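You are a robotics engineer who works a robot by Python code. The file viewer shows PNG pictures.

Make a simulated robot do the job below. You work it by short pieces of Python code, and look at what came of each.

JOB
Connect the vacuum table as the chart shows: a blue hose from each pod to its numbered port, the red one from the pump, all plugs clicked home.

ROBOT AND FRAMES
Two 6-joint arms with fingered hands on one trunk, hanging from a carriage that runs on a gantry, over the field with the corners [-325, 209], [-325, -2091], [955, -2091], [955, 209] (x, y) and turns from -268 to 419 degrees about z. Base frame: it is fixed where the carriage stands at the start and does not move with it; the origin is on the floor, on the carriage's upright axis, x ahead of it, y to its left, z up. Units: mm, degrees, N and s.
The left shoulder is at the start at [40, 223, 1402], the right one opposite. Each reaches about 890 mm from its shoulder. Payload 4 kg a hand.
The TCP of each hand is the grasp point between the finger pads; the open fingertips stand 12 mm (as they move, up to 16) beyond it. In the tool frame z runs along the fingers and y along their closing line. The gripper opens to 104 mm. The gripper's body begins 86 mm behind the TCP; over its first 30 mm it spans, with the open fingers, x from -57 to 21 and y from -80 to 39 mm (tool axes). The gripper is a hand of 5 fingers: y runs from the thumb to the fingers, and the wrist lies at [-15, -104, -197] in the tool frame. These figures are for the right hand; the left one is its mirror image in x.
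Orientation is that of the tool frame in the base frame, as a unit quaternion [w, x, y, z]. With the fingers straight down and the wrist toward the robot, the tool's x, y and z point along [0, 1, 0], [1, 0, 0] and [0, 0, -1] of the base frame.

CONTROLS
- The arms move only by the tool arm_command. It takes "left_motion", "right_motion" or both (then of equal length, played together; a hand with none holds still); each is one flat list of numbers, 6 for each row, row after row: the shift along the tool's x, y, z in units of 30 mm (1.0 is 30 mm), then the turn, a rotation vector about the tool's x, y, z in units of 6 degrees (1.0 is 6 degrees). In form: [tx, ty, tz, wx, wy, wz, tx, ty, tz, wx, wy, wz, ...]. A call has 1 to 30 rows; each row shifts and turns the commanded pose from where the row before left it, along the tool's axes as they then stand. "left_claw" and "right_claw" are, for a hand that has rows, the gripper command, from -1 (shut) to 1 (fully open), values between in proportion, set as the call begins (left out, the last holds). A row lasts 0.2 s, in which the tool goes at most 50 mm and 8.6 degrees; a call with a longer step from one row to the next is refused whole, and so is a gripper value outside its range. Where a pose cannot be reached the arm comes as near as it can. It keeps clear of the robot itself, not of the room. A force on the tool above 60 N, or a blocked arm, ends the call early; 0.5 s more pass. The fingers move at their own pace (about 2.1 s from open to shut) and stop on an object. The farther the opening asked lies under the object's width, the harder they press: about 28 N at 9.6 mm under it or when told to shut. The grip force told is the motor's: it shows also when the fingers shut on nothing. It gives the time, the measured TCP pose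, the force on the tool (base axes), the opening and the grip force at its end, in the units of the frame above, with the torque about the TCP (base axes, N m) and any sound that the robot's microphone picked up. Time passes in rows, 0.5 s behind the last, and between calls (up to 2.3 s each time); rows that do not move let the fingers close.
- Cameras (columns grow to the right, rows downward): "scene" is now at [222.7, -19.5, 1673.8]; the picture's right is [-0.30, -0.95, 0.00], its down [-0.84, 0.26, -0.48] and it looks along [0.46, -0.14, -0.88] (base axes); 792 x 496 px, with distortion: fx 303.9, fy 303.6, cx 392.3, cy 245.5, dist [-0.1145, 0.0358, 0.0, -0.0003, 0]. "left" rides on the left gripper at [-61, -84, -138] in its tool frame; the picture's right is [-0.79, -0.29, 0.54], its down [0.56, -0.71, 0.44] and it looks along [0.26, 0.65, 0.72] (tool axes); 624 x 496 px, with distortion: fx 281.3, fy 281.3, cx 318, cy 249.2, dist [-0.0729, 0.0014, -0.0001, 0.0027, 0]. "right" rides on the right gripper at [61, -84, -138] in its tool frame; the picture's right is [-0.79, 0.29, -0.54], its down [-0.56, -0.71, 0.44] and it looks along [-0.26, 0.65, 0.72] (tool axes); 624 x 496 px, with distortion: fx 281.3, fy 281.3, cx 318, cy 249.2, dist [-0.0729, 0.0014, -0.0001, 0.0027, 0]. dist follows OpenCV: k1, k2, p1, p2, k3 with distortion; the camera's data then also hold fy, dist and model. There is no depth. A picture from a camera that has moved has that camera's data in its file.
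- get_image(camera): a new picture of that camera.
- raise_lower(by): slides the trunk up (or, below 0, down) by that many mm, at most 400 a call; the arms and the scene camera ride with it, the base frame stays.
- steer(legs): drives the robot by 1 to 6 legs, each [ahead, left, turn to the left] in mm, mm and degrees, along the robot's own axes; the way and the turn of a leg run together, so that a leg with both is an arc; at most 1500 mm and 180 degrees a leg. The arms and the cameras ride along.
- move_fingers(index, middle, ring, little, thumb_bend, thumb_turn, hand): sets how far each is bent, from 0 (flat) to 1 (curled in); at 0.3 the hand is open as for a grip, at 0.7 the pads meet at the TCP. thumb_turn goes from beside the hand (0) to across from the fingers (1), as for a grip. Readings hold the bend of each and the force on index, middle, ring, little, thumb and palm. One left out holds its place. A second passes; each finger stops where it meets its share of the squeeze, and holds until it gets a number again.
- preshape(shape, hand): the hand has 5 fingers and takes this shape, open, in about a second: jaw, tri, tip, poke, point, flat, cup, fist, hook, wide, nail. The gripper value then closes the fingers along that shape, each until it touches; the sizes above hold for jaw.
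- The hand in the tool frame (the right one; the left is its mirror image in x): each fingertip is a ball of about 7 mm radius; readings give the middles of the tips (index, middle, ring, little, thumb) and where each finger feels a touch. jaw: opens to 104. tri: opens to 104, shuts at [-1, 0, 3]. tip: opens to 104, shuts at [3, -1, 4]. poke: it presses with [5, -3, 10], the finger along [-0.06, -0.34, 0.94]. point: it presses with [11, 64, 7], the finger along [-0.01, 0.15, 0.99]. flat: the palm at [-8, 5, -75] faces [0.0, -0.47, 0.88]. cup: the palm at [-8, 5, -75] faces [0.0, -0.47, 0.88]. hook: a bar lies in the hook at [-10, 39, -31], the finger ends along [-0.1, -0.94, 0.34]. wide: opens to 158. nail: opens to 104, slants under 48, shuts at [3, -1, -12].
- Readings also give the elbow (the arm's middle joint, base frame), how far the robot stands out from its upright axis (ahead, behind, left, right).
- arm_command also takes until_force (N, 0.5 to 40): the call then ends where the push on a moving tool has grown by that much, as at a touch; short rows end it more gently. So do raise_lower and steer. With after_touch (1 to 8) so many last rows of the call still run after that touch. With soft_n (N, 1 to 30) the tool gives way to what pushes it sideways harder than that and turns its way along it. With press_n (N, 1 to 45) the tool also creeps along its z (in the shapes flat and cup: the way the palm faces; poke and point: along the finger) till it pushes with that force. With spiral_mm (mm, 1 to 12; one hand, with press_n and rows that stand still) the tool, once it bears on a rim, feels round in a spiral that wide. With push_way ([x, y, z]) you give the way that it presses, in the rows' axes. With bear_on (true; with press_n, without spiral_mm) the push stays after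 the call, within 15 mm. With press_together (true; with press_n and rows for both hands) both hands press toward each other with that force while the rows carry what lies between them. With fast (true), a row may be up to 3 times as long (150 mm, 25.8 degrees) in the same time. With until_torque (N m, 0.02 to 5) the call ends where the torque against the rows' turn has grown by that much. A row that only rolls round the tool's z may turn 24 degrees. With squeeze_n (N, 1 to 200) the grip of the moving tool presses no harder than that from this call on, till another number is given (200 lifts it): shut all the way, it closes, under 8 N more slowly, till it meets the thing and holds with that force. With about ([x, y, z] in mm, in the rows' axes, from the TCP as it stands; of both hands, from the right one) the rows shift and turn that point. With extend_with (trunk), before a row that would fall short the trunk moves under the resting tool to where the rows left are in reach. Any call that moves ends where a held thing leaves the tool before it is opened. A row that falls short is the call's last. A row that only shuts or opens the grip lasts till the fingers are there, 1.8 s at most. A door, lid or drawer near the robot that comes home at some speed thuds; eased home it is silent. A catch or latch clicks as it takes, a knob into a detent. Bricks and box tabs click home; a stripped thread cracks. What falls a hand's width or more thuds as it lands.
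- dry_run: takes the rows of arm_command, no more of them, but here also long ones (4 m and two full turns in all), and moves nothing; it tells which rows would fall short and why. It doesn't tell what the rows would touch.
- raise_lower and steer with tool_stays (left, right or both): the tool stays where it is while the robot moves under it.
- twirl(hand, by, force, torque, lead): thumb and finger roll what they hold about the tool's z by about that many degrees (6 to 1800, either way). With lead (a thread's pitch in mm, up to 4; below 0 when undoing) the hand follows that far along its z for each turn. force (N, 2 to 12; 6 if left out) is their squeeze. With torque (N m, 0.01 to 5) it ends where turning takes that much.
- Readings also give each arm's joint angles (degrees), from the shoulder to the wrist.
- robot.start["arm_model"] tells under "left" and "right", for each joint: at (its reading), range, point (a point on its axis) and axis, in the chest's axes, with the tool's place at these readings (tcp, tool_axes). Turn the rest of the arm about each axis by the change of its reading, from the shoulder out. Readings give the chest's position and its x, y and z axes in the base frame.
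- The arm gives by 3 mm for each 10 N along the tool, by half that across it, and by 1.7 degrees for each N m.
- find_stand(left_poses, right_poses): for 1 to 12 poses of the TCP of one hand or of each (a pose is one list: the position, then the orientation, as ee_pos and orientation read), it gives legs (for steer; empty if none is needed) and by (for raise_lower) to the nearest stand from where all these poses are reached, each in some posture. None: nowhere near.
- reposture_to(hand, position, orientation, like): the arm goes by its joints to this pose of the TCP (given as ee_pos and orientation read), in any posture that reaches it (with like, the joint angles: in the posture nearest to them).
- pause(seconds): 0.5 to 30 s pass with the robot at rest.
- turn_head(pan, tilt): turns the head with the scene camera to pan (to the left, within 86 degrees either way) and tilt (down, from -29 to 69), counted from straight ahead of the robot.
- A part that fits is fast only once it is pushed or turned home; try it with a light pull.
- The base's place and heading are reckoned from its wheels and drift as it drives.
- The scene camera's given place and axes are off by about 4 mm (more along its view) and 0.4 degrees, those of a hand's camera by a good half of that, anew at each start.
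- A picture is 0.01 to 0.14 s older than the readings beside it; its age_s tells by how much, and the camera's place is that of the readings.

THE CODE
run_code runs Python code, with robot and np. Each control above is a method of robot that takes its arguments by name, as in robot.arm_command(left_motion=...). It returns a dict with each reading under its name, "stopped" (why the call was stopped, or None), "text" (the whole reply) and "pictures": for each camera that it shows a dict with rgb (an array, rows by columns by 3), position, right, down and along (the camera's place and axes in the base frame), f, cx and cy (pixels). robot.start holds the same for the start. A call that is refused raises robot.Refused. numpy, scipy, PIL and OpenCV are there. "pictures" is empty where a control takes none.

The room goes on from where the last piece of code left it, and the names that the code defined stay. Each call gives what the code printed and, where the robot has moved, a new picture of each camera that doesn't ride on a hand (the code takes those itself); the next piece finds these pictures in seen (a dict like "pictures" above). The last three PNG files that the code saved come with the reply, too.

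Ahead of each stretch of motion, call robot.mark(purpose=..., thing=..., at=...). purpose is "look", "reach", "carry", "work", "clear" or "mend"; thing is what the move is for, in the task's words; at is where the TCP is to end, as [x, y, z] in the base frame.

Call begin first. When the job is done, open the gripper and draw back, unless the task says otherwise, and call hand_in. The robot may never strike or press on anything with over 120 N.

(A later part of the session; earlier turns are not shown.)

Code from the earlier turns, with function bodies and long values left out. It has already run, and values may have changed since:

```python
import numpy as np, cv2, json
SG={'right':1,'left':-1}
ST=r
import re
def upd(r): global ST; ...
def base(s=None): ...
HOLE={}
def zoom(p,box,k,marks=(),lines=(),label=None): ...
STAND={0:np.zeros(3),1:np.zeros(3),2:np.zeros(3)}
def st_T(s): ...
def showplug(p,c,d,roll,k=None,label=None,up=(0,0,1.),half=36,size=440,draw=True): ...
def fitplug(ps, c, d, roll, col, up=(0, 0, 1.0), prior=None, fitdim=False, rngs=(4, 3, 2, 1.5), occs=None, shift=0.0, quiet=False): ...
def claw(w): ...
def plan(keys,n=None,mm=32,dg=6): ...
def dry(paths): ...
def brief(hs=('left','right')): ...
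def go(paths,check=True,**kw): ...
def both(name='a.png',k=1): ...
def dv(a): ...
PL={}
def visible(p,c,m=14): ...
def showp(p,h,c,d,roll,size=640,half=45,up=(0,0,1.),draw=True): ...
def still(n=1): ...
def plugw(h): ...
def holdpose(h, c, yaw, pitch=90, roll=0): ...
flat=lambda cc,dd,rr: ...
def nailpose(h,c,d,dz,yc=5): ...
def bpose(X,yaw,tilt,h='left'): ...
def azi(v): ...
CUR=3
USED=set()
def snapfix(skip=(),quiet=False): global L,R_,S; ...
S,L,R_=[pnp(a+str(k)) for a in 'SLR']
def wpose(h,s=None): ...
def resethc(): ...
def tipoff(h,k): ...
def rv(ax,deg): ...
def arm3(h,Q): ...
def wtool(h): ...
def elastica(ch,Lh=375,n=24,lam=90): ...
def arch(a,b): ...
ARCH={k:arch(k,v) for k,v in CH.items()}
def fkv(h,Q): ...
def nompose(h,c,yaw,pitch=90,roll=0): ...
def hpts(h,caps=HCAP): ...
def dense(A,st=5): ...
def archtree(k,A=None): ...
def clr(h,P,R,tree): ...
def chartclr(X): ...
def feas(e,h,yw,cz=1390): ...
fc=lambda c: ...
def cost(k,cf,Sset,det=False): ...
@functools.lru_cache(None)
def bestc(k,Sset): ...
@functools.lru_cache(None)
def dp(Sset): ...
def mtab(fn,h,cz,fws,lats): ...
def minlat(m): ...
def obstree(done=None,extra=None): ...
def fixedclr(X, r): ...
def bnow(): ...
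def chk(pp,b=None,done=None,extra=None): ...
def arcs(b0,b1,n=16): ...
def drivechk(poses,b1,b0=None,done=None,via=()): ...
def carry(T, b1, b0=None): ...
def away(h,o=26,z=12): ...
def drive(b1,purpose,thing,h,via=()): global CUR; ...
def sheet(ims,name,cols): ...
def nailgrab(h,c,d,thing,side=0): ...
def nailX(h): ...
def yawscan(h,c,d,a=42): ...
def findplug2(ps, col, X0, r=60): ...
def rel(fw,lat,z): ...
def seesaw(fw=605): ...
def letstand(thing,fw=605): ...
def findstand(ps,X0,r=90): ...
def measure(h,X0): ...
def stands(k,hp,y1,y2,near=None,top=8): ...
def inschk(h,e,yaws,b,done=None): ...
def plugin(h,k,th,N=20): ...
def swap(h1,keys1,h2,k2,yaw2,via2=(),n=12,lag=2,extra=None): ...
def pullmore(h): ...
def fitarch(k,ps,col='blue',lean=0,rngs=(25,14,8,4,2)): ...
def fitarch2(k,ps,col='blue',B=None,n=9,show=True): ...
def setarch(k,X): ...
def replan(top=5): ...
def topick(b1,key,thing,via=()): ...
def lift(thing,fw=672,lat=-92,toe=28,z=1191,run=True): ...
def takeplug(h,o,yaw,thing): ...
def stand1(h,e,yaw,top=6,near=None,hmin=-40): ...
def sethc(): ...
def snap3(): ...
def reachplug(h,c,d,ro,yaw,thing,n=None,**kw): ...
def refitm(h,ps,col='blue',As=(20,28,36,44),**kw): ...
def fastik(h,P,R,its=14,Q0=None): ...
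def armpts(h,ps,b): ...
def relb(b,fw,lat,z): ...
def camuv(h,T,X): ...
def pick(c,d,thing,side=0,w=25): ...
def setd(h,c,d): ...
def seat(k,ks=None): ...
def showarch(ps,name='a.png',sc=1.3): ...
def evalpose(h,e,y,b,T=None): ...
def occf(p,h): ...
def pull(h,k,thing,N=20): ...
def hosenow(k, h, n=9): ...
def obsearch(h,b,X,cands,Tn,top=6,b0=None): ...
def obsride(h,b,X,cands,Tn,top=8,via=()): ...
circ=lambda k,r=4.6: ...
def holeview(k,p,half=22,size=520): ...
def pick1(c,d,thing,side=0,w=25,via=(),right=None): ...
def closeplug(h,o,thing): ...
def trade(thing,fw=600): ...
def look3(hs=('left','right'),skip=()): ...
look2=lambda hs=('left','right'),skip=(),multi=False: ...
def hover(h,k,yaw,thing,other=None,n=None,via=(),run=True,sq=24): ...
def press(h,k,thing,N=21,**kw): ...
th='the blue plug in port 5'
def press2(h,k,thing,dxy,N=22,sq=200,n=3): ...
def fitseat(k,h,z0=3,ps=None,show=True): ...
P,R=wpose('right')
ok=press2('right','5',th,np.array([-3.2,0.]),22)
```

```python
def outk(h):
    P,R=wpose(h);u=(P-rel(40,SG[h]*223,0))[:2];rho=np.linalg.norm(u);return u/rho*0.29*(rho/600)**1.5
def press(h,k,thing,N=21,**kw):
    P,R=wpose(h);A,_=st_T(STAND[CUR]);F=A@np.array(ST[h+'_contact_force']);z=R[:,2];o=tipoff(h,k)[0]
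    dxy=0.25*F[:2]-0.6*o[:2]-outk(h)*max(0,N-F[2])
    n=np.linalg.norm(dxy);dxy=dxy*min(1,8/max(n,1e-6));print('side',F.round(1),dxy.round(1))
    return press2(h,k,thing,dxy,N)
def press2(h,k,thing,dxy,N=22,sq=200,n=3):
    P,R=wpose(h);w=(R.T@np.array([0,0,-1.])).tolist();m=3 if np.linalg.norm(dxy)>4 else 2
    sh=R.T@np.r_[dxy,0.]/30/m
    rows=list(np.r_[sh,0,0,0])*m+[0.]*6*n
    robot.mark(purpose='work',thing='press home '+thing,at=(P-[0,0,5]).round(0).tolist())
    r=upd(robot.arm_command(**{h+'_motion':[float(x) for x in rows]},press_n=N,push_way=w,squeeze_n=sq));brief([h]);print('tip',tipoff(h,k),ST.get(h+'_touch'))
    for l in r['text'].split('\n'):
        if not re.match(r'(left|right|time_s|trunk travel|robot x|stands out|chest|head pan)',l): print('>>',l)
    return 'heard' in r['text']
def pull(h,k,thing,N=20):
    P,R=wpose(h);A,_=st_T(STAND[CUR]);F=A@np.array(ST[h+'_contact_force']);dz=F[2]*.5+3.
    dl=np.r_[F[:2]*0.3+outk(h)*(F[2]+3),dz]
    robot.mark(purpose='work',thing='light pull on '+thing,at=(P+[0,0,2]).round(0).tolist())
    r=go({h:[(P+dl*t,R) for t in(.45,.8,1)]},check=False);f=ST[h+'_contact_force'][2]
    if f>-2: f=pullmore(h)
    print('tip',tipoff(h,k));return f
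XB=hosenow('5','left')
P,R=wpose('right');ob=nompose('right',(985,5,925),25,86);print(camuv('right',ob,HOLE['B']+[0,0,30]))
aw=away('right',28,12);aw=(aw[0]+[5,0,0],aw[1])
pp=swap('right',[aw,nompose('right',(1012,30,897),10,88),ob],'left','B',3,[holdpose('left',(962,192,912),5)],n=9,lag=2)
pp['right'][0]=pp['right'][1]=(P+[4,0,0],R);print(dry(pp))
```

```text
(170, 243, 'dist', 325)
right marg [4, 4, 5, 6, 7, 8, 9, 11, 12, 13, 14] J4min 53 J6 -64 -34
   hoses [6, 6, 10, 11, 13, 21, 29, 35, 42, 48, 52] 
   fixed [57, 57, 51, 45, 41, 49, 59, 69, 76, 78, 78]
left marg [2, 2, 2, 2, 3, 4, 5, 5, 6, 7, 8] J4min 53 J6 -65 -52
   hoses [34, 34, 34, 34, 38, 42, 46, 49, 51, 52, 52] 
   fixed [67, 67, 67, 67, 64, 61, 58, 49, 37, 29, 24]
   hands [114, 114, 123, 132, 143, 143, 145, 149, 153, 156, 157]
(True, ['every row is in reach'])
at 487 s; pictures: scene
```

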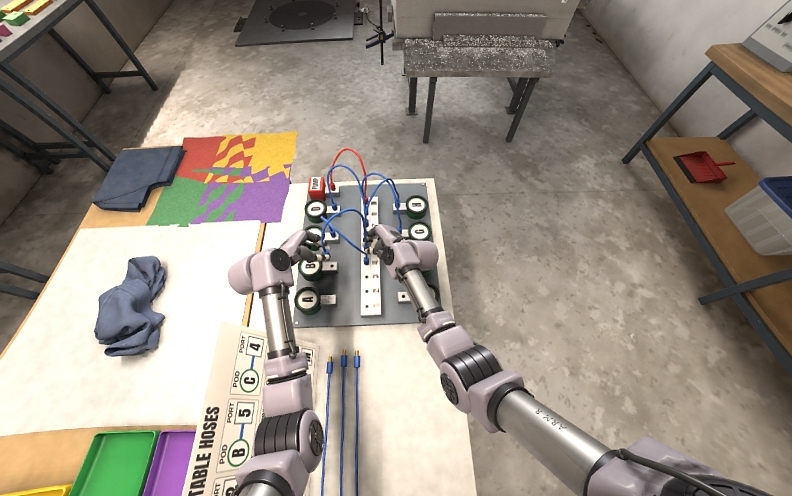

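```python
robot.mark(purpose='carry',thing='blue plug to pod B',at=pp['left'][-1][0].round(0).tolist())
r=go(pp,right_claw=claw(23),squeeze_n=200,check=False)
look3(['left'],skip=('B',));print(tipoff('left','B'));inschk('left','B',range(-4,12,4),bnow())
```

```text
right err [-2.2  1.1 -1.6] 1.0 deg
left err [-1.7  2.4 -1.5] 0.5 deg
>> left joints allow a turn about the tool's z of: [20.0, -80.0]
>> right joints allow a turn about the tool's z of: [120.0, -50.0]
right P [982.5   3.4 928.9] F [0.1, 0.3, 0.0] w 23.0 g 0.0 tips [7.1, 19.6, 4.4] [0.7, -19.1, 3.0] ff [0.0, 0.0, 0.0, 0.0, 0.1, 0.0] q [23.7, 1.3, 0.0, 77.2, 38.8, -65.5, -6.2]
left P [968.1 192.4 886.1] F [-0.5, -0.1, 0.7] w 4.9 g 27.9 tips [-6.5, 10.1, 4.2] [-0.4, -11.7, 3.5] ff [17.1, 10.3, 0.1, 0.0, 26.6, 0.1] q [33.4, -8.5, 0.0, 53.4, 33.7, -52.7, -10.0]
S166 n [-0.02 -0.05  0.08  0.02 -0.01  0.  ] {'1': 0.1, '2': 0.0, '3': 0.0, 'E': 0.0, 'F': 0.0}
L166 n [-0.06  0.36 -0.39 -0.08 -0.1  -0.06] {'2': 0.1, '3': 0.0, 'F': 0.1}
R166 n [-0.62 -1.    0.43  0.07 -0.08 -0.08] {'1': 0.1, '2': 0.0, '3': 0.1, 'A': 0.1, 'F': 0.1}
c [968.74 188.8  879.4 ] d [-0.01 -0.03 -1.  ] roll -0 n [30, 36] sd [0.2 0.2 0.3 0.5 0.6 1.2] rms 0.67 [-0.  -0.1 -0.   0.1]
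left in hand [2.3 0.3 7.4] [ 0.55 -0.04  0.83] [-0.78  0.33  0.53]
(array([-1.8,  0.2, 11.2]), array([-0.01, -0.03, -1.  ]))
left B [(-4, 'm10', 'J4 32', 'h45', 'f11'), (0, 'm8', 'J4 40', 'h48', 'f10'), (4, 'm6', 'J4 45', 'h51', 'f9'), (8, 'm4', 'J4 48', 'h54', 'f8')]
at 489 s; pictures: scene, a.png, b.png
```

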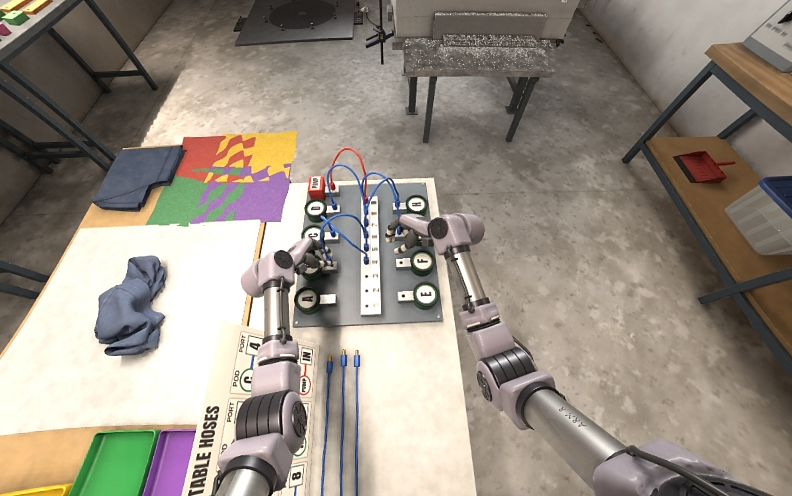

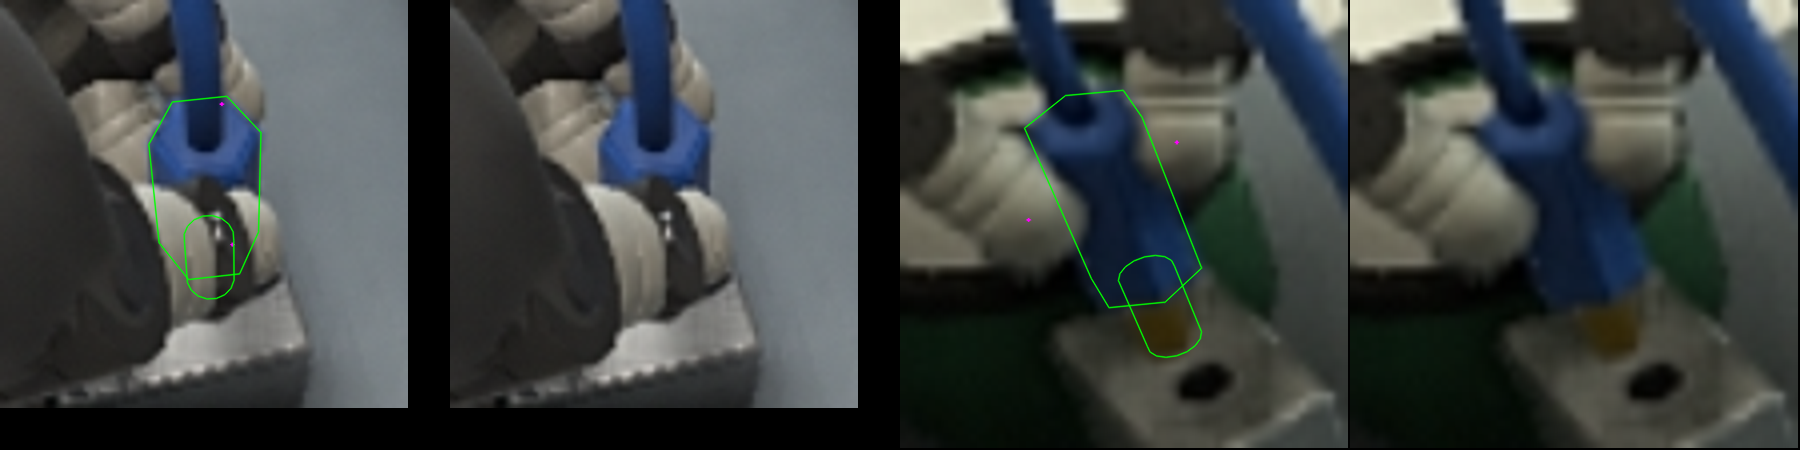

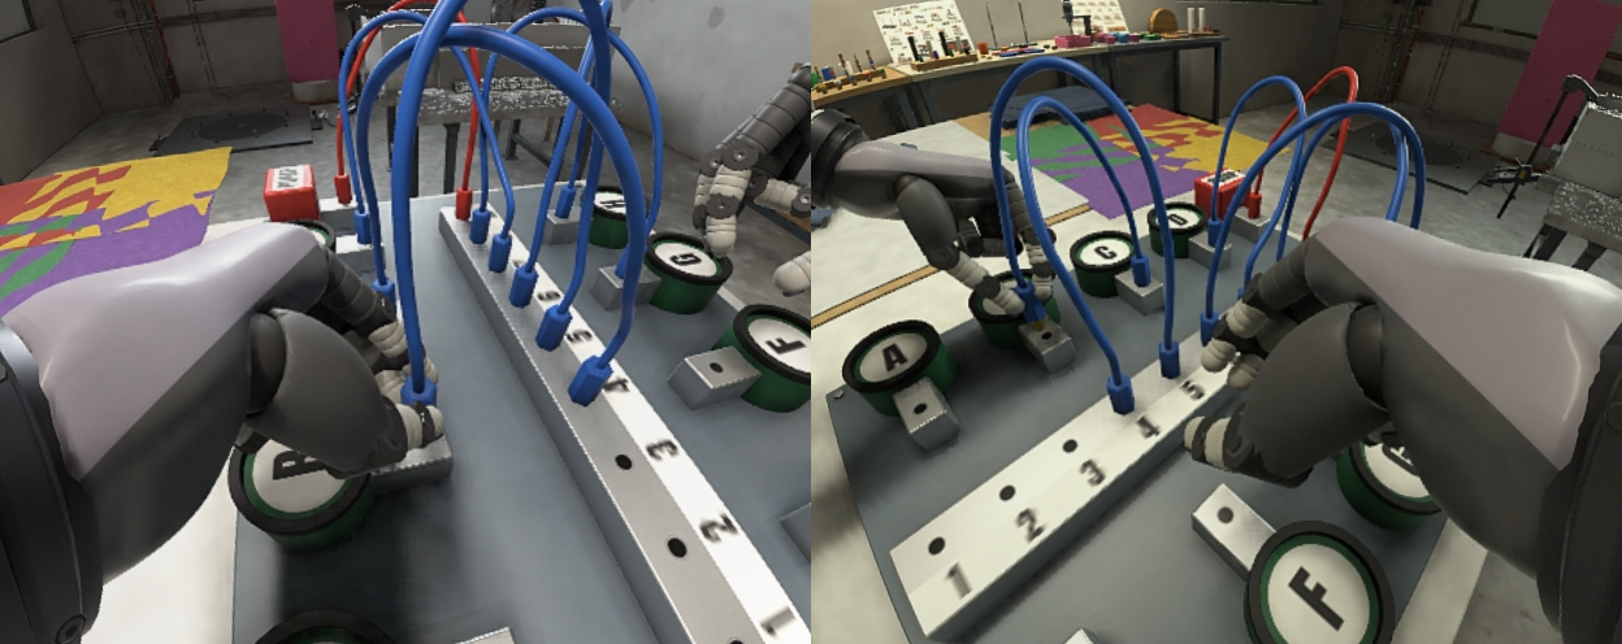

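```python
ok=plugin('left','B','the blue plug in pod B',N=22);print(ok)
```

```text
STOPPED: stopped in row 7 (left hand): the force on the tool changed by as much as was asked; the commanded pose now lies on the row's line, as far along as the tool got
left err [ 3.3 -1.9  8.7] 0.5 deg
>> left joints allow a turn about the tool's z of: [20.0, -70.0]
>> stopped in row 7 (left hand): the force on the tool changed by as much as was asked; the commanded pose now lies on the row's line, as far along as the tool got
left P [972.9 188.2 869.3] F [-0.4, -0.2, 1.1] w 3.6 g 27.7 tips [-6.1, 10.0, 5.5] [-0.4, -11.7, 3.5] ff [17.6, 11.0, 0.1, 0.0, 27.8, 0.0] q [35.2, -8.5, 0.0, 47.2, 35.2, -48.5, -13.7]
tip (array([ 3.5, -1.9, -6.2]), array([ 0.01, -0.01, -1.  ]))
side [-0.4 -0.2  1.1] [-7.9  1.2]
heard snap
left P [970.8 189.1 861.1] F [0.5, -2.3, 20.5] w 4.2 g 27.5 tips [-6.1, 10.0, 5.5] [-0.4, -11.7, 3.5] ff [18.0, 13.1, 0.1, 0.1, 30.3, 0.0] q [34.8, -8.1, 0.0, 46.2, 37.4, -47.0, -16.0]
tip (array([  2. ,  -1.3, -14.4]), array([ 0.02, -0.01, -1.  ])) [[-7.1, 6.9, 4.2], [7.9, 7.4, 9.7], None, None, [-1.1, -7.2, 3.2]]
>> heard: snap
left err [ -7.9   0.6 -13.2] 0.9 deg
>> left joints allow a turn about the tool's z of: [20.0, -70.0]
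left P [970.4 188.7 861.2] F [1.1, -0.3, -0.7] w 4.2 g 29.0 tips [-6.0, 11.2, 5.6] [1.9, -10.9, 1.4] ff [16.8, 13.3, 0.0, 0.0, 27.3, 0.1] q [35.1, -8.4, 0.0, 46.2, 35.9, -47.6, -14.7]
left err [-0.2 -0.6  0.2] 0.3 deg
>> left joints allow a turn about the tool's z of: [10.0, -70.0]
left P [970.2 188.1 863.2] F [-0.9, 1.5, -3.4] w 4.5 g 27.5 tips [-6.0, 11.2, 5.6] [2.9, -10.9, 2.5] ff [15.8, 13.6, 0.0, 0.0, 27.6, 0.0] q [35.3, -8.5, 0.0, 46.0, 35.6, -47.6, -14.4]
tip (array([  0.8,  -2. , -12.4]), array([ 0., -0., -1.]))
pull -3.4
True
at 494 s; pictures: scene, a.png
```

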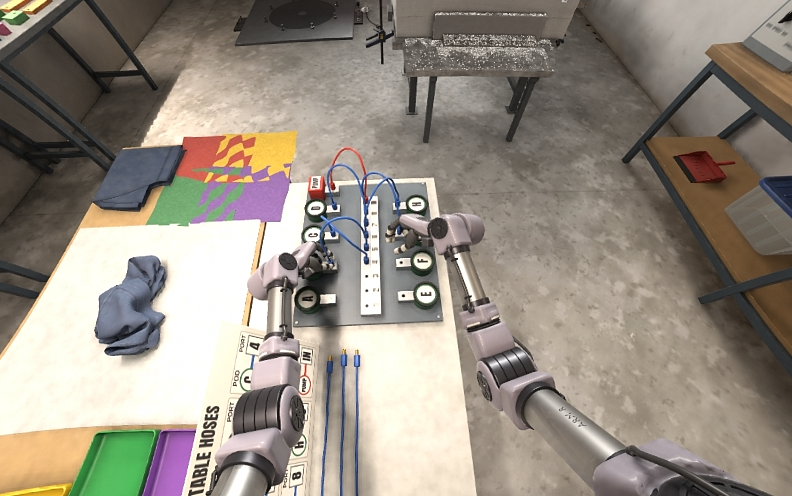

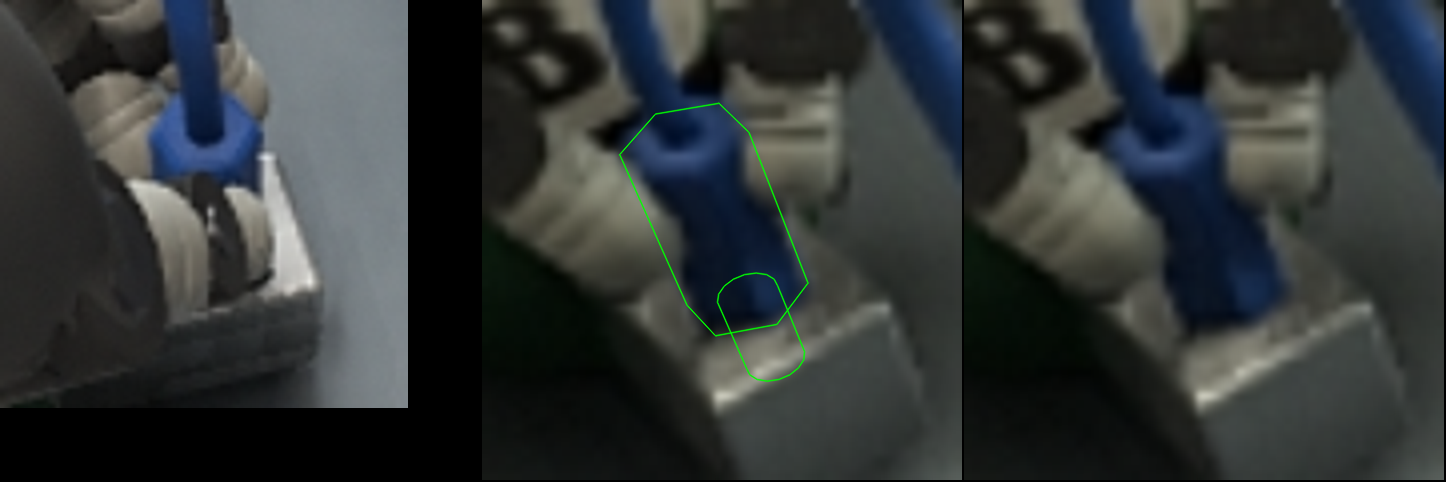

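```python
resethc();snapfix(quiet=True);sethc()
X=fitarch2('B',[L,R_,S]);setarch('B',X);X=fitarch2('C',[L,R_,S],B=ARCH['C'][:-1]);setarch('C',X);showarch([L,R_])
TH='blue hose for pod E';key='b3N';c,d=PL[key][:2];b1=(535,-518,90,1390)
kL=[away('left',26,18),nompose('left',(935,220,945),8,85)]
kR=[bpose(rel(540,140,935),base()[2]+8,38,'right')];print(kR[0][0],wpose('right')[0])
a=plan({'left':kL,'right':kR},n=7);pp={h:[wpose(h)]*2+a[h] for h in a};chk(pp)
for via in ([(350,-230,28)],[(400,-330,40)]):
    print(via);drivechk({h:pp[h][-1] for h in pp},b1,via=via)
```

```text
B lean 20 toward 26 score 2.2
[38, 58, 36]
[[970.0, 188.0, 869.0], [975.0, 192.0, 917.0], [982.0, 197.0, 965.0], [993.0, 184.0, 1008.0], [1010.0, 146.0, 1027.0], [1022.0, 109.0, 1004.0], [1028.0, 92.0, 961.0], [1023.0, 82.0, 915.0], [1020.0, 84.0, 869.0]] 378.66509790151974
[20, 56, 29]
[[1075.0, 188.0, 869.0], [1073.0, 191.0, 916.0], [1060.0, 196.0, 962.0], [1036.0, 191.0, 1001.0], [1003.0, 165.0, 1018.0], [977.0, 133.0, 999.0], [969.0, 107.0, 960.0], [972.0, 86.0, 917.0], [975.0, 84.0, 869.0]] 380.82636948076345
[915.21 -13.68 939.2 ] [982.14   2.42 929.05]
left marg [8, 8, 9, 10, 9, 8, 6, 5, 4] J4min 46 J6 -63 -47
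   hoses [-5, -5, -2, 8, 11, 11, 14, 20, 25] 
   fixed [10, 10, 3, 7, 21, 38, 35, 32, 33]
right marg [14, 14, 14, 13, 13, 13, 13, 13, 13] J4min 77 J6 -71 -65
   hoses [53, 53, 58, 64, 68, 74, 81, 87, 91] 
   fixed [77, 77, 77, 75, 75, 76, 77, 79, 81]
   hands [164, 164, 173, 186, 191, 195, 198, 201, 202]
[(350, -230, 28)]
drive x max 535 y max -12
left drive hoses [25, 27, 30, 34, 39, 43, 49, 55, 61, 66, 73, 77, 79, 82, 82, 117, 151, 185, 218, 251, 284, 318, 349, 380, 410, 439, 468, 496] 
   fixed [33, 33, 35, 39, 44, 51, 58, 66, 75, 83, 92, 99, 102, 104, 104, 97, 77, 68, 66, 66, 70, 76, 84, 95, 108, 121, 136, 153]
right drive hoses [91, 97, 103, 109, 116, 122, 129, 135, 138, 141, 145, 148, 151, 155, 155, 155, 149, 137, 131, 129, 130, 126, 127, 133, 145, 160, 178, 196] 
   fixed [81, 79, 77, 76, 75, 74, 72, 71, 70, 70, 70, 70, 70, 70, 70, 69, 69, 69, 71, 76, 85, 89, 96, 105, 114, 126, 140, 154]
[(400, -330, 40)]
drive x max 535 y max -12
left drive hoses [25, 30, 37, 45, 53, 61, 70, 79, 88, 97, 106, 111, 116, 121, 121, 151, 182, 212, 242, 272, 302, 331, 359, 387, 415, 443, 469, 496] 
   fixed [33, 31, 33, 39, 48, 57, 68, 79, 87, 91, 95, 99, 103, 106, 106, 92, 87, 85, 84, 86, 90, 94, 101, 110, 119, 129, 140, 153]
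right drive hoses [91, 96, 101, 106, 111, 117, 122, 127, 129, 131, 132, 134, 135, 137, 137, 134, 133, 126, 123, 125, 120, 119, 123, 131, 144, 160, 178, 196] 
   fixed [81, 79, 78, 77, 75, 74, 74, 73, 72, 71, 71, 71, 71, 71, 71, 69, 69, 70, 72, 77, 86, 91, 98, 106, 115, 127, 140, 154]
at 494 s; pictures: a.png
```

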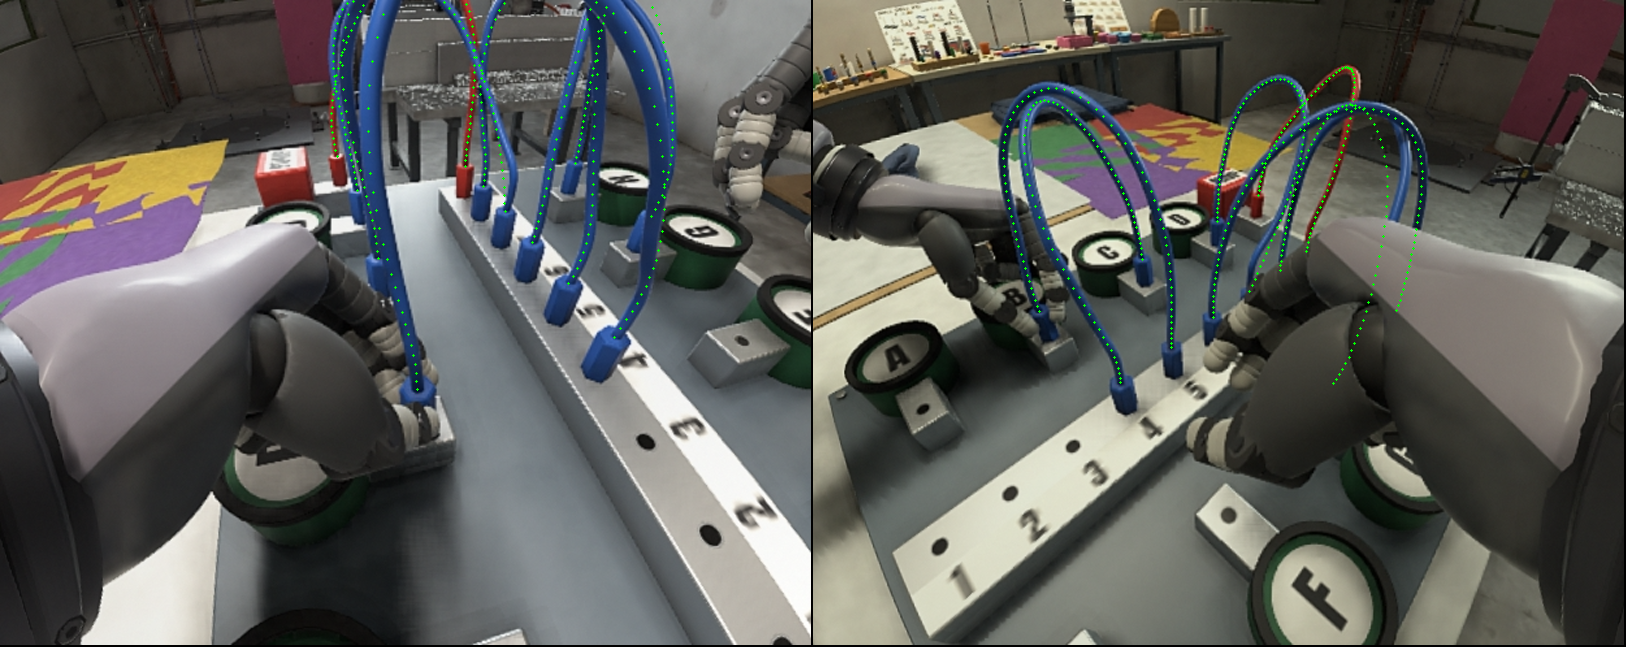

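```python
for cc,y,p in(((925,210,985),0,90),((920,200,1000),5,90),((930,215,1000),-3,88)):
    kL=[away('left',22,24),nompose('left',cc,y,p)]
    a=plan({'left':kL},n=7);pp={h:[wpose(h)]*2+a[h] for h in a};chk(pp)
    drivechk({'left':pp['left'][-1],'right':wpose('right')},b1,via=[(380,-300,36)])
```

```text
left marg [8, 8, 9, 10, 9, 9, 8, 8, 8] J4min 46 J6 -73 -47
   hoses [-5, -5, 0, 6, 2, 2, 11, 25, 36] 
   fixed [10, 10, 5, 18, 39, 47, 43, 44, 47]
drive x max 535 y max -12
left drive hoses [36, 42, 49, 56, 62, 69, 75, 83, 89, 93, 98, 104, 109, 115, 115, 143, 173, 203, 234, 264, 294, 323, 352, 380, 408, 436, 463, 489] 
   fixed [47, 43, 42, 43, 47, 54, 62, 71, 81, 91, 102, 113, 124, 130, 130, 113, 104, 100, 99, 100, 103, 108, 116, 125, 137, 150, 165, 179]
right drive hoses [53, 55, 57, 59, 61, 63, 65, 67, 69, 71, 73, 76, 78, 80, 80, 80, 81, 67, 60, 64, 60, 61, 73, 93, 115, 137, 156, 163] 
   fixed [77, 75, 73, 70, 68, 67, 65, 63, 62, 61, 61, 60, 60, 60, 60, 63, 72, 78, 84, 92, 103, 115, 127, 138, 145, 146, 150, 147]
left marg [8, 8, 9, 9, 8, 7, 6, 4, 3] J4min 46 J6 -73 -47
   hoses [-5, -5, 1, 6, 1, 3, 14, 31, 43] 
   fixed [10, 10, 5, 21, 45, 45, 45, 51, 58]
drive x max 535 y max -12
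left drive hoses [43, 50, 57, 64, 71, 78, 82, 87, 92, 97, 102, 108, 114, 120, 120, 147, 175, 204, 233, 262, 291, 319, 347, 375, 403, 430, 456, 482] 
   fixed [58, 58, 61, 66, 73, 81, 90, 99, 109, 120, 130, 136, 141, 146, 146, 130, 123, 120, 119, 120, 124, 129, 137, 146, 157, 169, 181, 194]
right drive hoses [53, 55, 57, 59, 61, 63, 65, 67, 69, 71, 73, 76, 78, 80, 80, 80, 81, 67, 60, 64, 60, 61, 73, 93, 115, 137, 156, 163] 
   fixed [77, 75, 73, 70, 68, 67, 65, 63, 62, 61, 61, 60, 60, 60, 60, 63, 72, 78, 84, 92, 103, 115, 127, 138, 145, 146, 150, 147]
left marg [8, 8, 9, 10, 9, 9, 9, 9, 9] J4min 46 J6 -76 -47
   hoses [-5, -5, 0, 6, 4, 5, 14, 28, 39] 
   fixed [10, 10, 6, 20, 44, 52, 54, 55, 56]
drive x max 535 y max -12
left drive hoses [39, 44, 50, 56, 63, 69, 76, 82, 89, 93, 98, 104, 109, 115, 115, 144, 173, 204, 234, 265, 295, 325, 354, 383, 411, 439, 466, 493] 
   fixed [56, 63, 59, 59, 60, 64, 70, 78, 86, 95, 104, 115, 125, 135, 135, 119, 107, 103, 101, 101, 104, 109, 117, 126, 138, 151, 165, 180]
right drive hoses [53, 55, 57, 59, 61, 63, 65, 67, 69, 71, 73, 76, 78, 80, 80, 80, 81, 67, 60, 64, 60, 61, 73, 93, 115, 137, 156, 163] 
   fixed [77, 75, 73, 70, 68, 67, 65, 63, 62, 61, 61, 60, 60, 60, 60, 63, 72, 78, 84, 92, 103, 115, 127, 138, 145, 146, 150, 147]
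at 494 s; pictures: none, as the robot has not moved
```

```python
kL=[away('left',23,24),nompose('left',(958,228,925),2,90),nompose('left',(928,220,1000),-2,89)]
a=plan({'left':kL},n=7);pp={h:[wpose(h)]*2+a[h] for h in a};chk(pp)
robot.mark(purpose='clear',thing='blue plug in pod B',at=pp['left'][-1][0].round(0).tolist())
r=go(pp,left_claw=claw(23))
resethc();snapfix(quiet=True);sethc()
def seated(ks,ps,size=330,name='a.png'):
    ims=[]
    for k in ks:
        XX=HOLE[k]+[0,0,14.2]
        ims+=[showplug(p,XX,np.array([0,0,-1.]),0,up=(1,0,0),size=size,half=26,label=k) for p in ps if visible(p,XX,12)]
    sheet(ims,name,6)
seated('B5C4',[L,R_,S])
drivechk({'left':wpose('left'),'right':wpose('right')},b1,via=[(380,-300,36)])
```

```text
left marg [8, 8, 9, 10, 11, 11, 11, 10, 10] J4min 46 J6 -76 -47
   hoses [-5, -5, 0, 8, 17, 19, 27, 36, 44] 
   fixed [10, 10, 6, 21, 40, 38, 41, 46, 50]
left err [2.2 1.7 1.1] 0.2 deg
>> left joints allow a turn about the tool's z of: [60.0, -130.0]
left P [ 928.8  224.5 1006.5] F [0.1, 0.2, -0.1] w 23.1 g 0.1 tips [-7.2, 17.9, 4.4] [-0.4, -18.8, 3.0] ff [0.1, 0.1, 0.0, 0.0, 0.0, 0.1] q [27.6, -4.0, 0.0, 84.1, 36.7, -76.1, -2.2]
drive x max 535 y max -12
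left drive hoses [43, 47, 52, 58, 65, 72, 79, 85, 92, 97, 102, 107, 113, 118, 118, 148, 178, 209, 240, 271, 301, 331, 360, 389, 418, 446, 473, 500] 
   fixed [49, 58, 54, 53, 54, 58, 64, 71, 79, 88, 98, 108, 119, 127, 127, 111, 100, 97, 95, 96, 99, 105, 113, 123, 135, 148, 163, 179]
right drive hoses [53, 55, 57, 59, 61, 63, 65, 67, 69, 71, 73, 76, 78, 80, 80, 80, 81, 67, 60, 64, 60, 61, 73, 92, 115, 137, 156, 162] 
   fixed [77, 75, 73, 70, 68, 66, 65, 63, 62, 61, 61, 60, 60, 60, 60, 62, 72, 78, 84, 92, 103, 115, 126, 138, 145, 146, 150, 147]
at 498 s; pictures: scene, a.png
```

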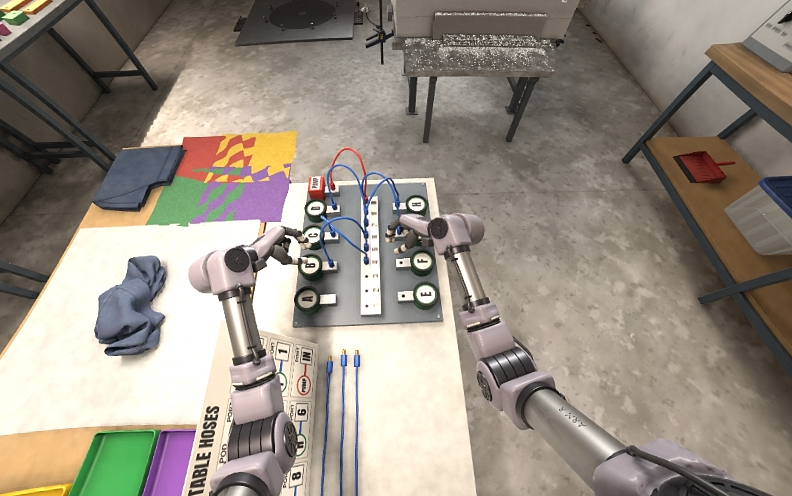

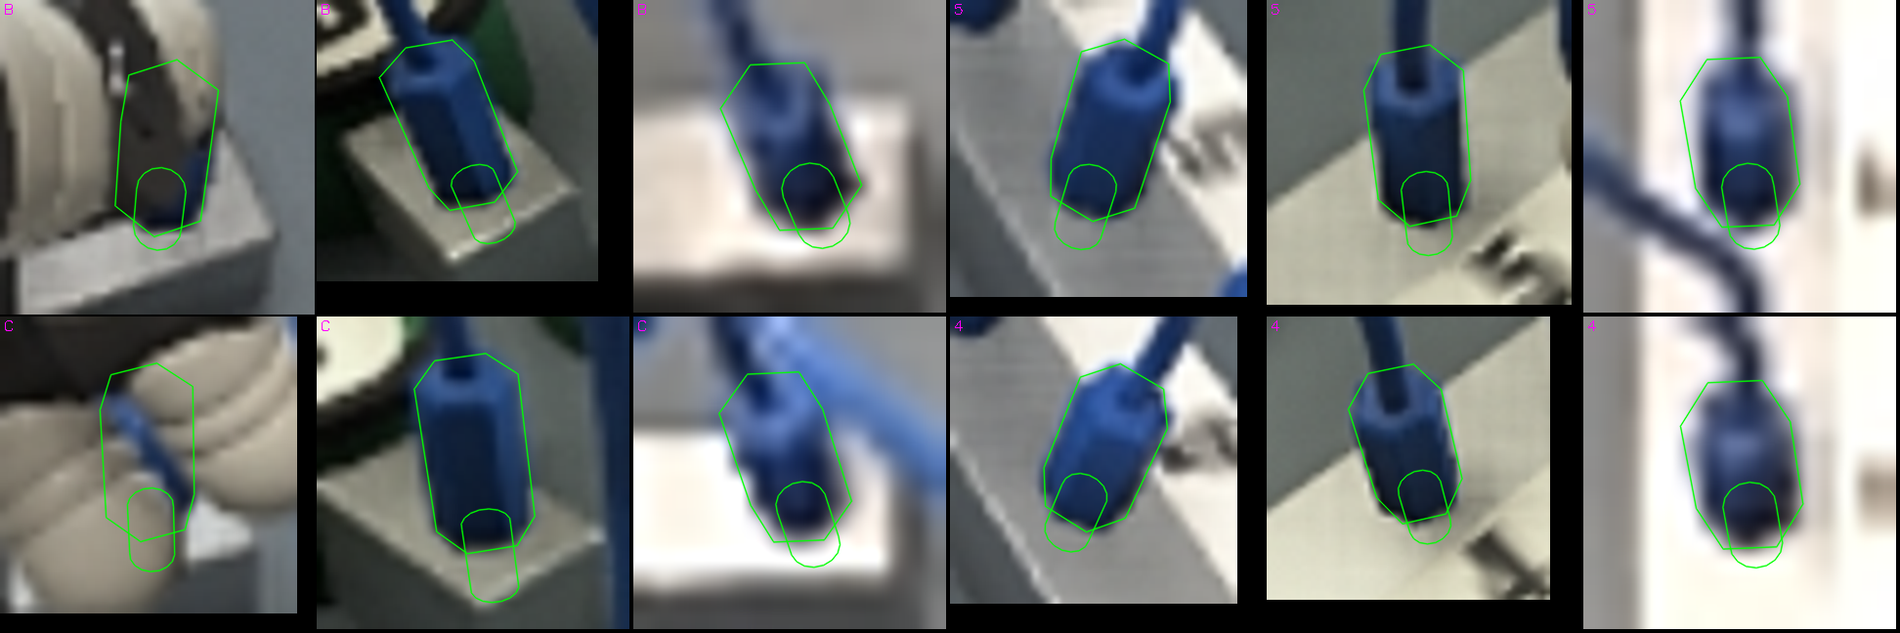

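```python
def topick2(b1,key,thing,via):
    r=drive(b1,'reach',thing,'left',via);print(r['stopped']);upd(robot.preshape(shape='nail',hand='left'));snapfix();snap3()
    ps=[p for p in (L,R_,S) if visible(p,PL[key][0],10)];oc=[occf(p,'left') if p is not R_ else occf(p,'right') for p in ps]
    c,d,ro=fitplug(ps,PL[key][0],PL[key][1],0,'blue',prior=flat,rngs=(4,3,2,1.5),shift=1.0,occs=oc);print(PL[key])
    sheet([showplug(p,c,d,ro,size=400) for p in ps],'a.png',3);both('b.png',1.1);return c,d,ro
c,d,ro=topick2(b1,key,TH,[(380,-300,36)])
```

```text
[ 536.7 -519.    90.8 1391.3]
None
S170 n [ 0.02  0.06 -0.01 -0.02  0.01  0.01] {'F': 0.0}
L170 n [-0.25 -0.15  0.3   0.03 -0.09 -0.02] {'E': 0.0}
R170 no holes
c [290.45 119.37 807.22] d [-1.    0.04 -0.  ] roll -5 n [69, 23, 24] sd [0.9 0.8 0.6 0.3 0.5 1.5] rms 0.52 [ 0.  -0.   0.7  0.2  0.1 -0.4]
[array([290.25, 117.7 , 807.1 ]), array([-1.  ,  0.02,  0.  ]), 0.0, 'blue']
at 505 s; pictures: scene, a.png, b.png
```

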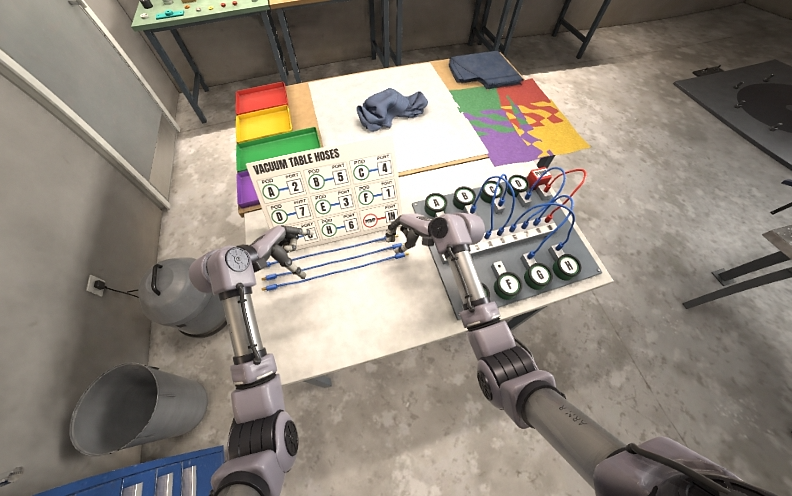

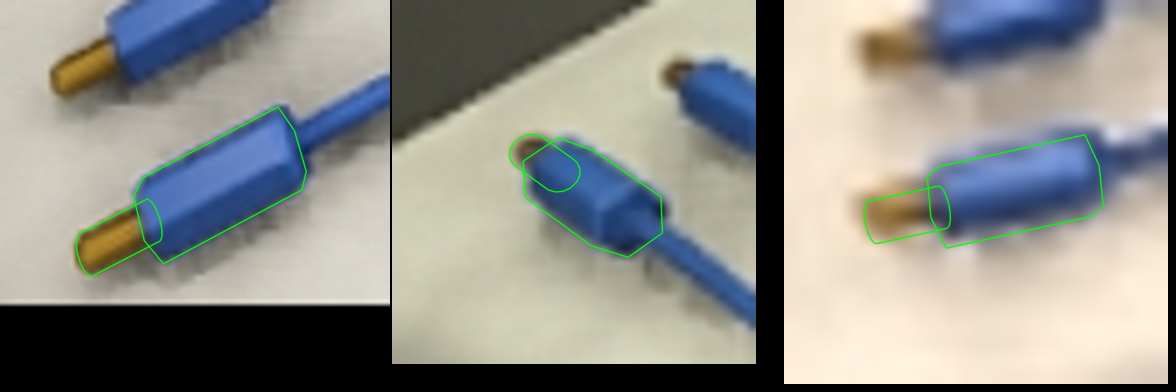

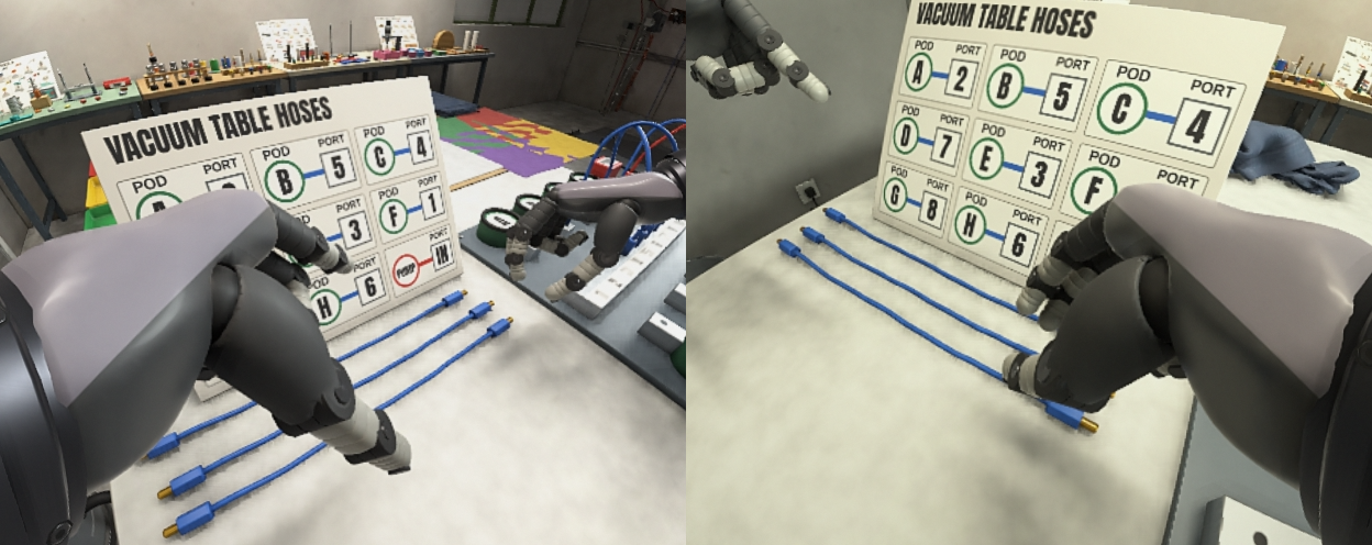

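```python
v=nailpose('left',c+[18,-2,0],d,75)
o=pick1(c,d,TH,side=-7,w=24,via=[v])
cn,dn_,rn=fitplug([L,R_],PL['b2N'][0],PL['b2N'][1],0,'blue',prior=flat,rngs=(4,3,2,1.5),shift=1.,occs=[occf(L,'left'),occf(R_,'left')])
```

```text
left marg [11, 11, 11, 11, 10, 9, 10, 11, 12] J4min 46 J6 -75 -40
   hoses [522, 543, 569, 597, 590, 582, 583, 590, 594] 
   fixed [176, 166, 153, 138, 123, 111, 100, 91, 86]
left err [-0.3  0.7  0.5] 0.4 deg
>> left joints allow a turn about the tool's z of: [40.0, -50.0]
left P [286.  119.1 818. ] F [0.4, 0.0, -0.2] w 23.7 g 0.1 tips [-6.5, 16.8, -11.5] [-0.5, -20.0, -13.8] ff [0.1, 0.0, 0.0, 0.0, 0.1, 0.1] q [30.3, -3.1, 0.0, 46.8, -6.0, -40.2, 5.5]
c [290.99 119.1  808.57] d [-1.    0.05 -0.  ] roll 1 n [47] sd [0.2 0.4 0.6 0.6 0.6 2.2] rms 0.88 
tips rel plug [array([ 1. , 17.1, 21.1]), array([ -3.6, -20. ,  23.3])]
c [293.31 154.87 807.1 ] d [-1.    0.02  0.  ] roll 1 n [51, 24] sd [0.7 0.7 0.5 0.5 0.5 1. ] rms 0.68 [-0.1 -0.1  0.1  0.4]
at 507 s; pictures: scene, a.png
```

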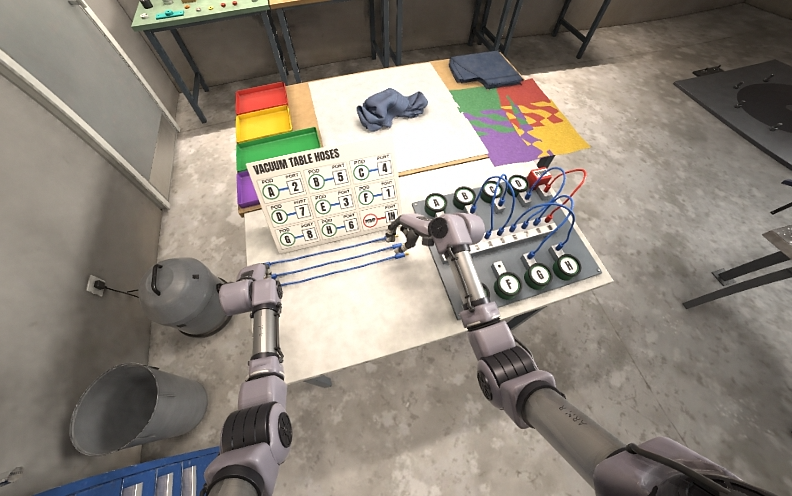

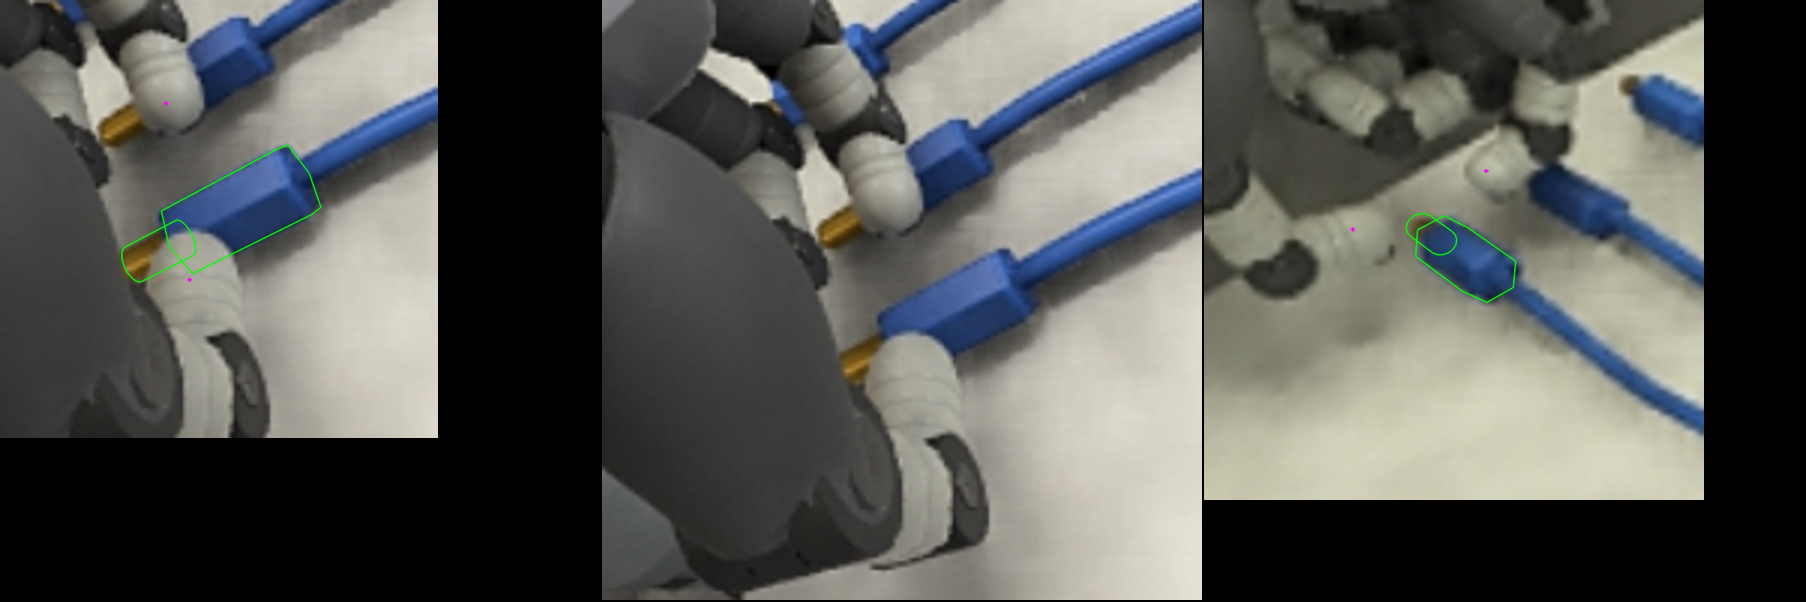

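```python
def nailgrab2(h,c,d,thing,prof):
    off=lambda s:dv(azi(d)+SG[h]*90)*s
    ps=[(nailpose(h,c,d,z)[0]+off(s),nailpose(h,c,d,z)[1]) for z,s in prof]
    robot.mark(purpose='reach',thing=thing,at=(ps[-1][0]-[0,0,3]).round(0).tolist())
    r=go({h:ps},check=False)
    r=upd(robot.arm_command(**{h+'_motion':still(3)},press_n=3));brief([h]);print(ST.get(h+'_touch'))
    if wpose(h)[0][2]>798.5: print('too high');return False
    snap3();cc=c+off(min(0,prof[-1][1]+4));c3,d3,ro3=fitplug([L],cc,d,0,'blue',prior=flat,rngs=(5,4,3,2,1.5),occs=[occf(L,'left')])
    P,R=wpose(h);e=nailpose(h,c3,d3,0)[0]-P;print('to nominal',e.round(1),'plug yaw',azi(-d3).round(1),azi(-d).round(1));im=showp(L,'left',c3,d3,ro3,size=500)
    if abs(e[0])>4.5 or abs(azi(-d3)-azi(-d))>14: sheet([im],'a.png',1);return False
    sh=R.T@np.array([e[0]*.6,0,0.])/30
    r=upd(robot.arm_command(**{h+'_motion':[float(x) for x in list(np.r_[sh,0,0,0])+[0.]*18],h+'_claw':-1},squeeze_n=7,press_n=3));brief([h]);print(ST.get(h+'_touch'))
    snap3();sheet([im,zoom(L,(215,205,415,405),3),showp(R_,'left',c3,d3,ro3,size=500,half=55,draw=False)],'a.png',3);return True
c2,d2,ro2=o
nailgrab2('left',c2,d2,TH,[(11,-3.5),(6.5,-5.5),(5,-9),(3.5,-12.5)])
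```

```text
left err [0.6 3.3 4.8] 1.0 deg
>> left joints allow a turn about the tool's z of: [40.0, -50.0]
left P [286.9 111.  803.8] F [0.8, -1.1, 9.5] w 23.6 g 0.1 tips [-6.5, 16.8, -11.5] [-0.5, -20.0, -13.8] ff [9.6, 0.0, 0.1, 0.0, 0.0, 0.0] q [28.6, -3.1, 0.0, 46.7, -6.4, -37.5, 5.8]
left P [285.7 107.  805.8] F [0.2, -1.8, 2.6] w 23.7 g 0.1 tips [-7.0, 18.3, -10.6] [-0.5, -20.0, -13.8] ff [3.2, 0.0, 0.0, 0.0, 0.0, 0.1] q [28.3, -3.1, 0.0, 47.5, -6.3, -38.6, 5.6]
[[-8.5, 38.0, -10.1], None, None, None, None]
too high
at 509 s; pictures: scene
```

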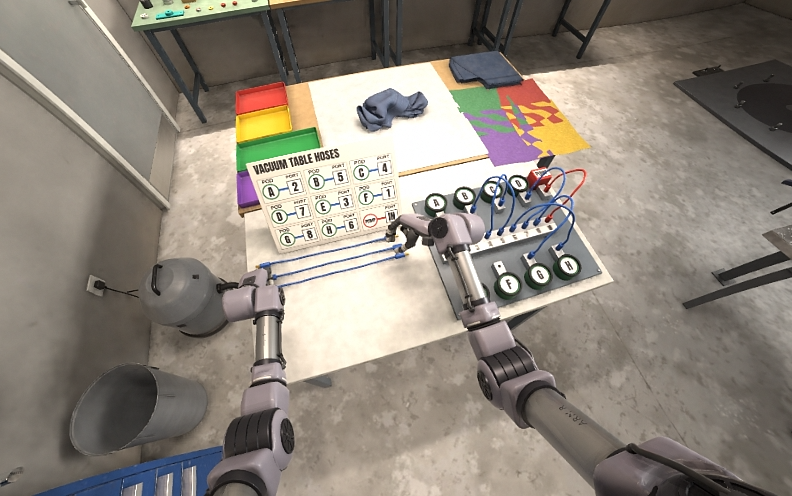

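```python
snap3();P,R=wpose('left');print(P+R@np.array(ST['left_touch'][0]),[(P+R@np.array(t)).round(1) for t in np.array(ST['left_fingertips'])[[0,4]]])
sheet([zoom(L,(215,175,445,405),3),showp(R_,'left',c2,d2,ro2,size=690,half=70,draw=False)],'a.png',2)
```

```text
[293.73 146.59 815.47] [array([293. , 126.8, 815.8]), array([287.9,  88.3, 818.8])]
at 509 s; pictures: a.png
```

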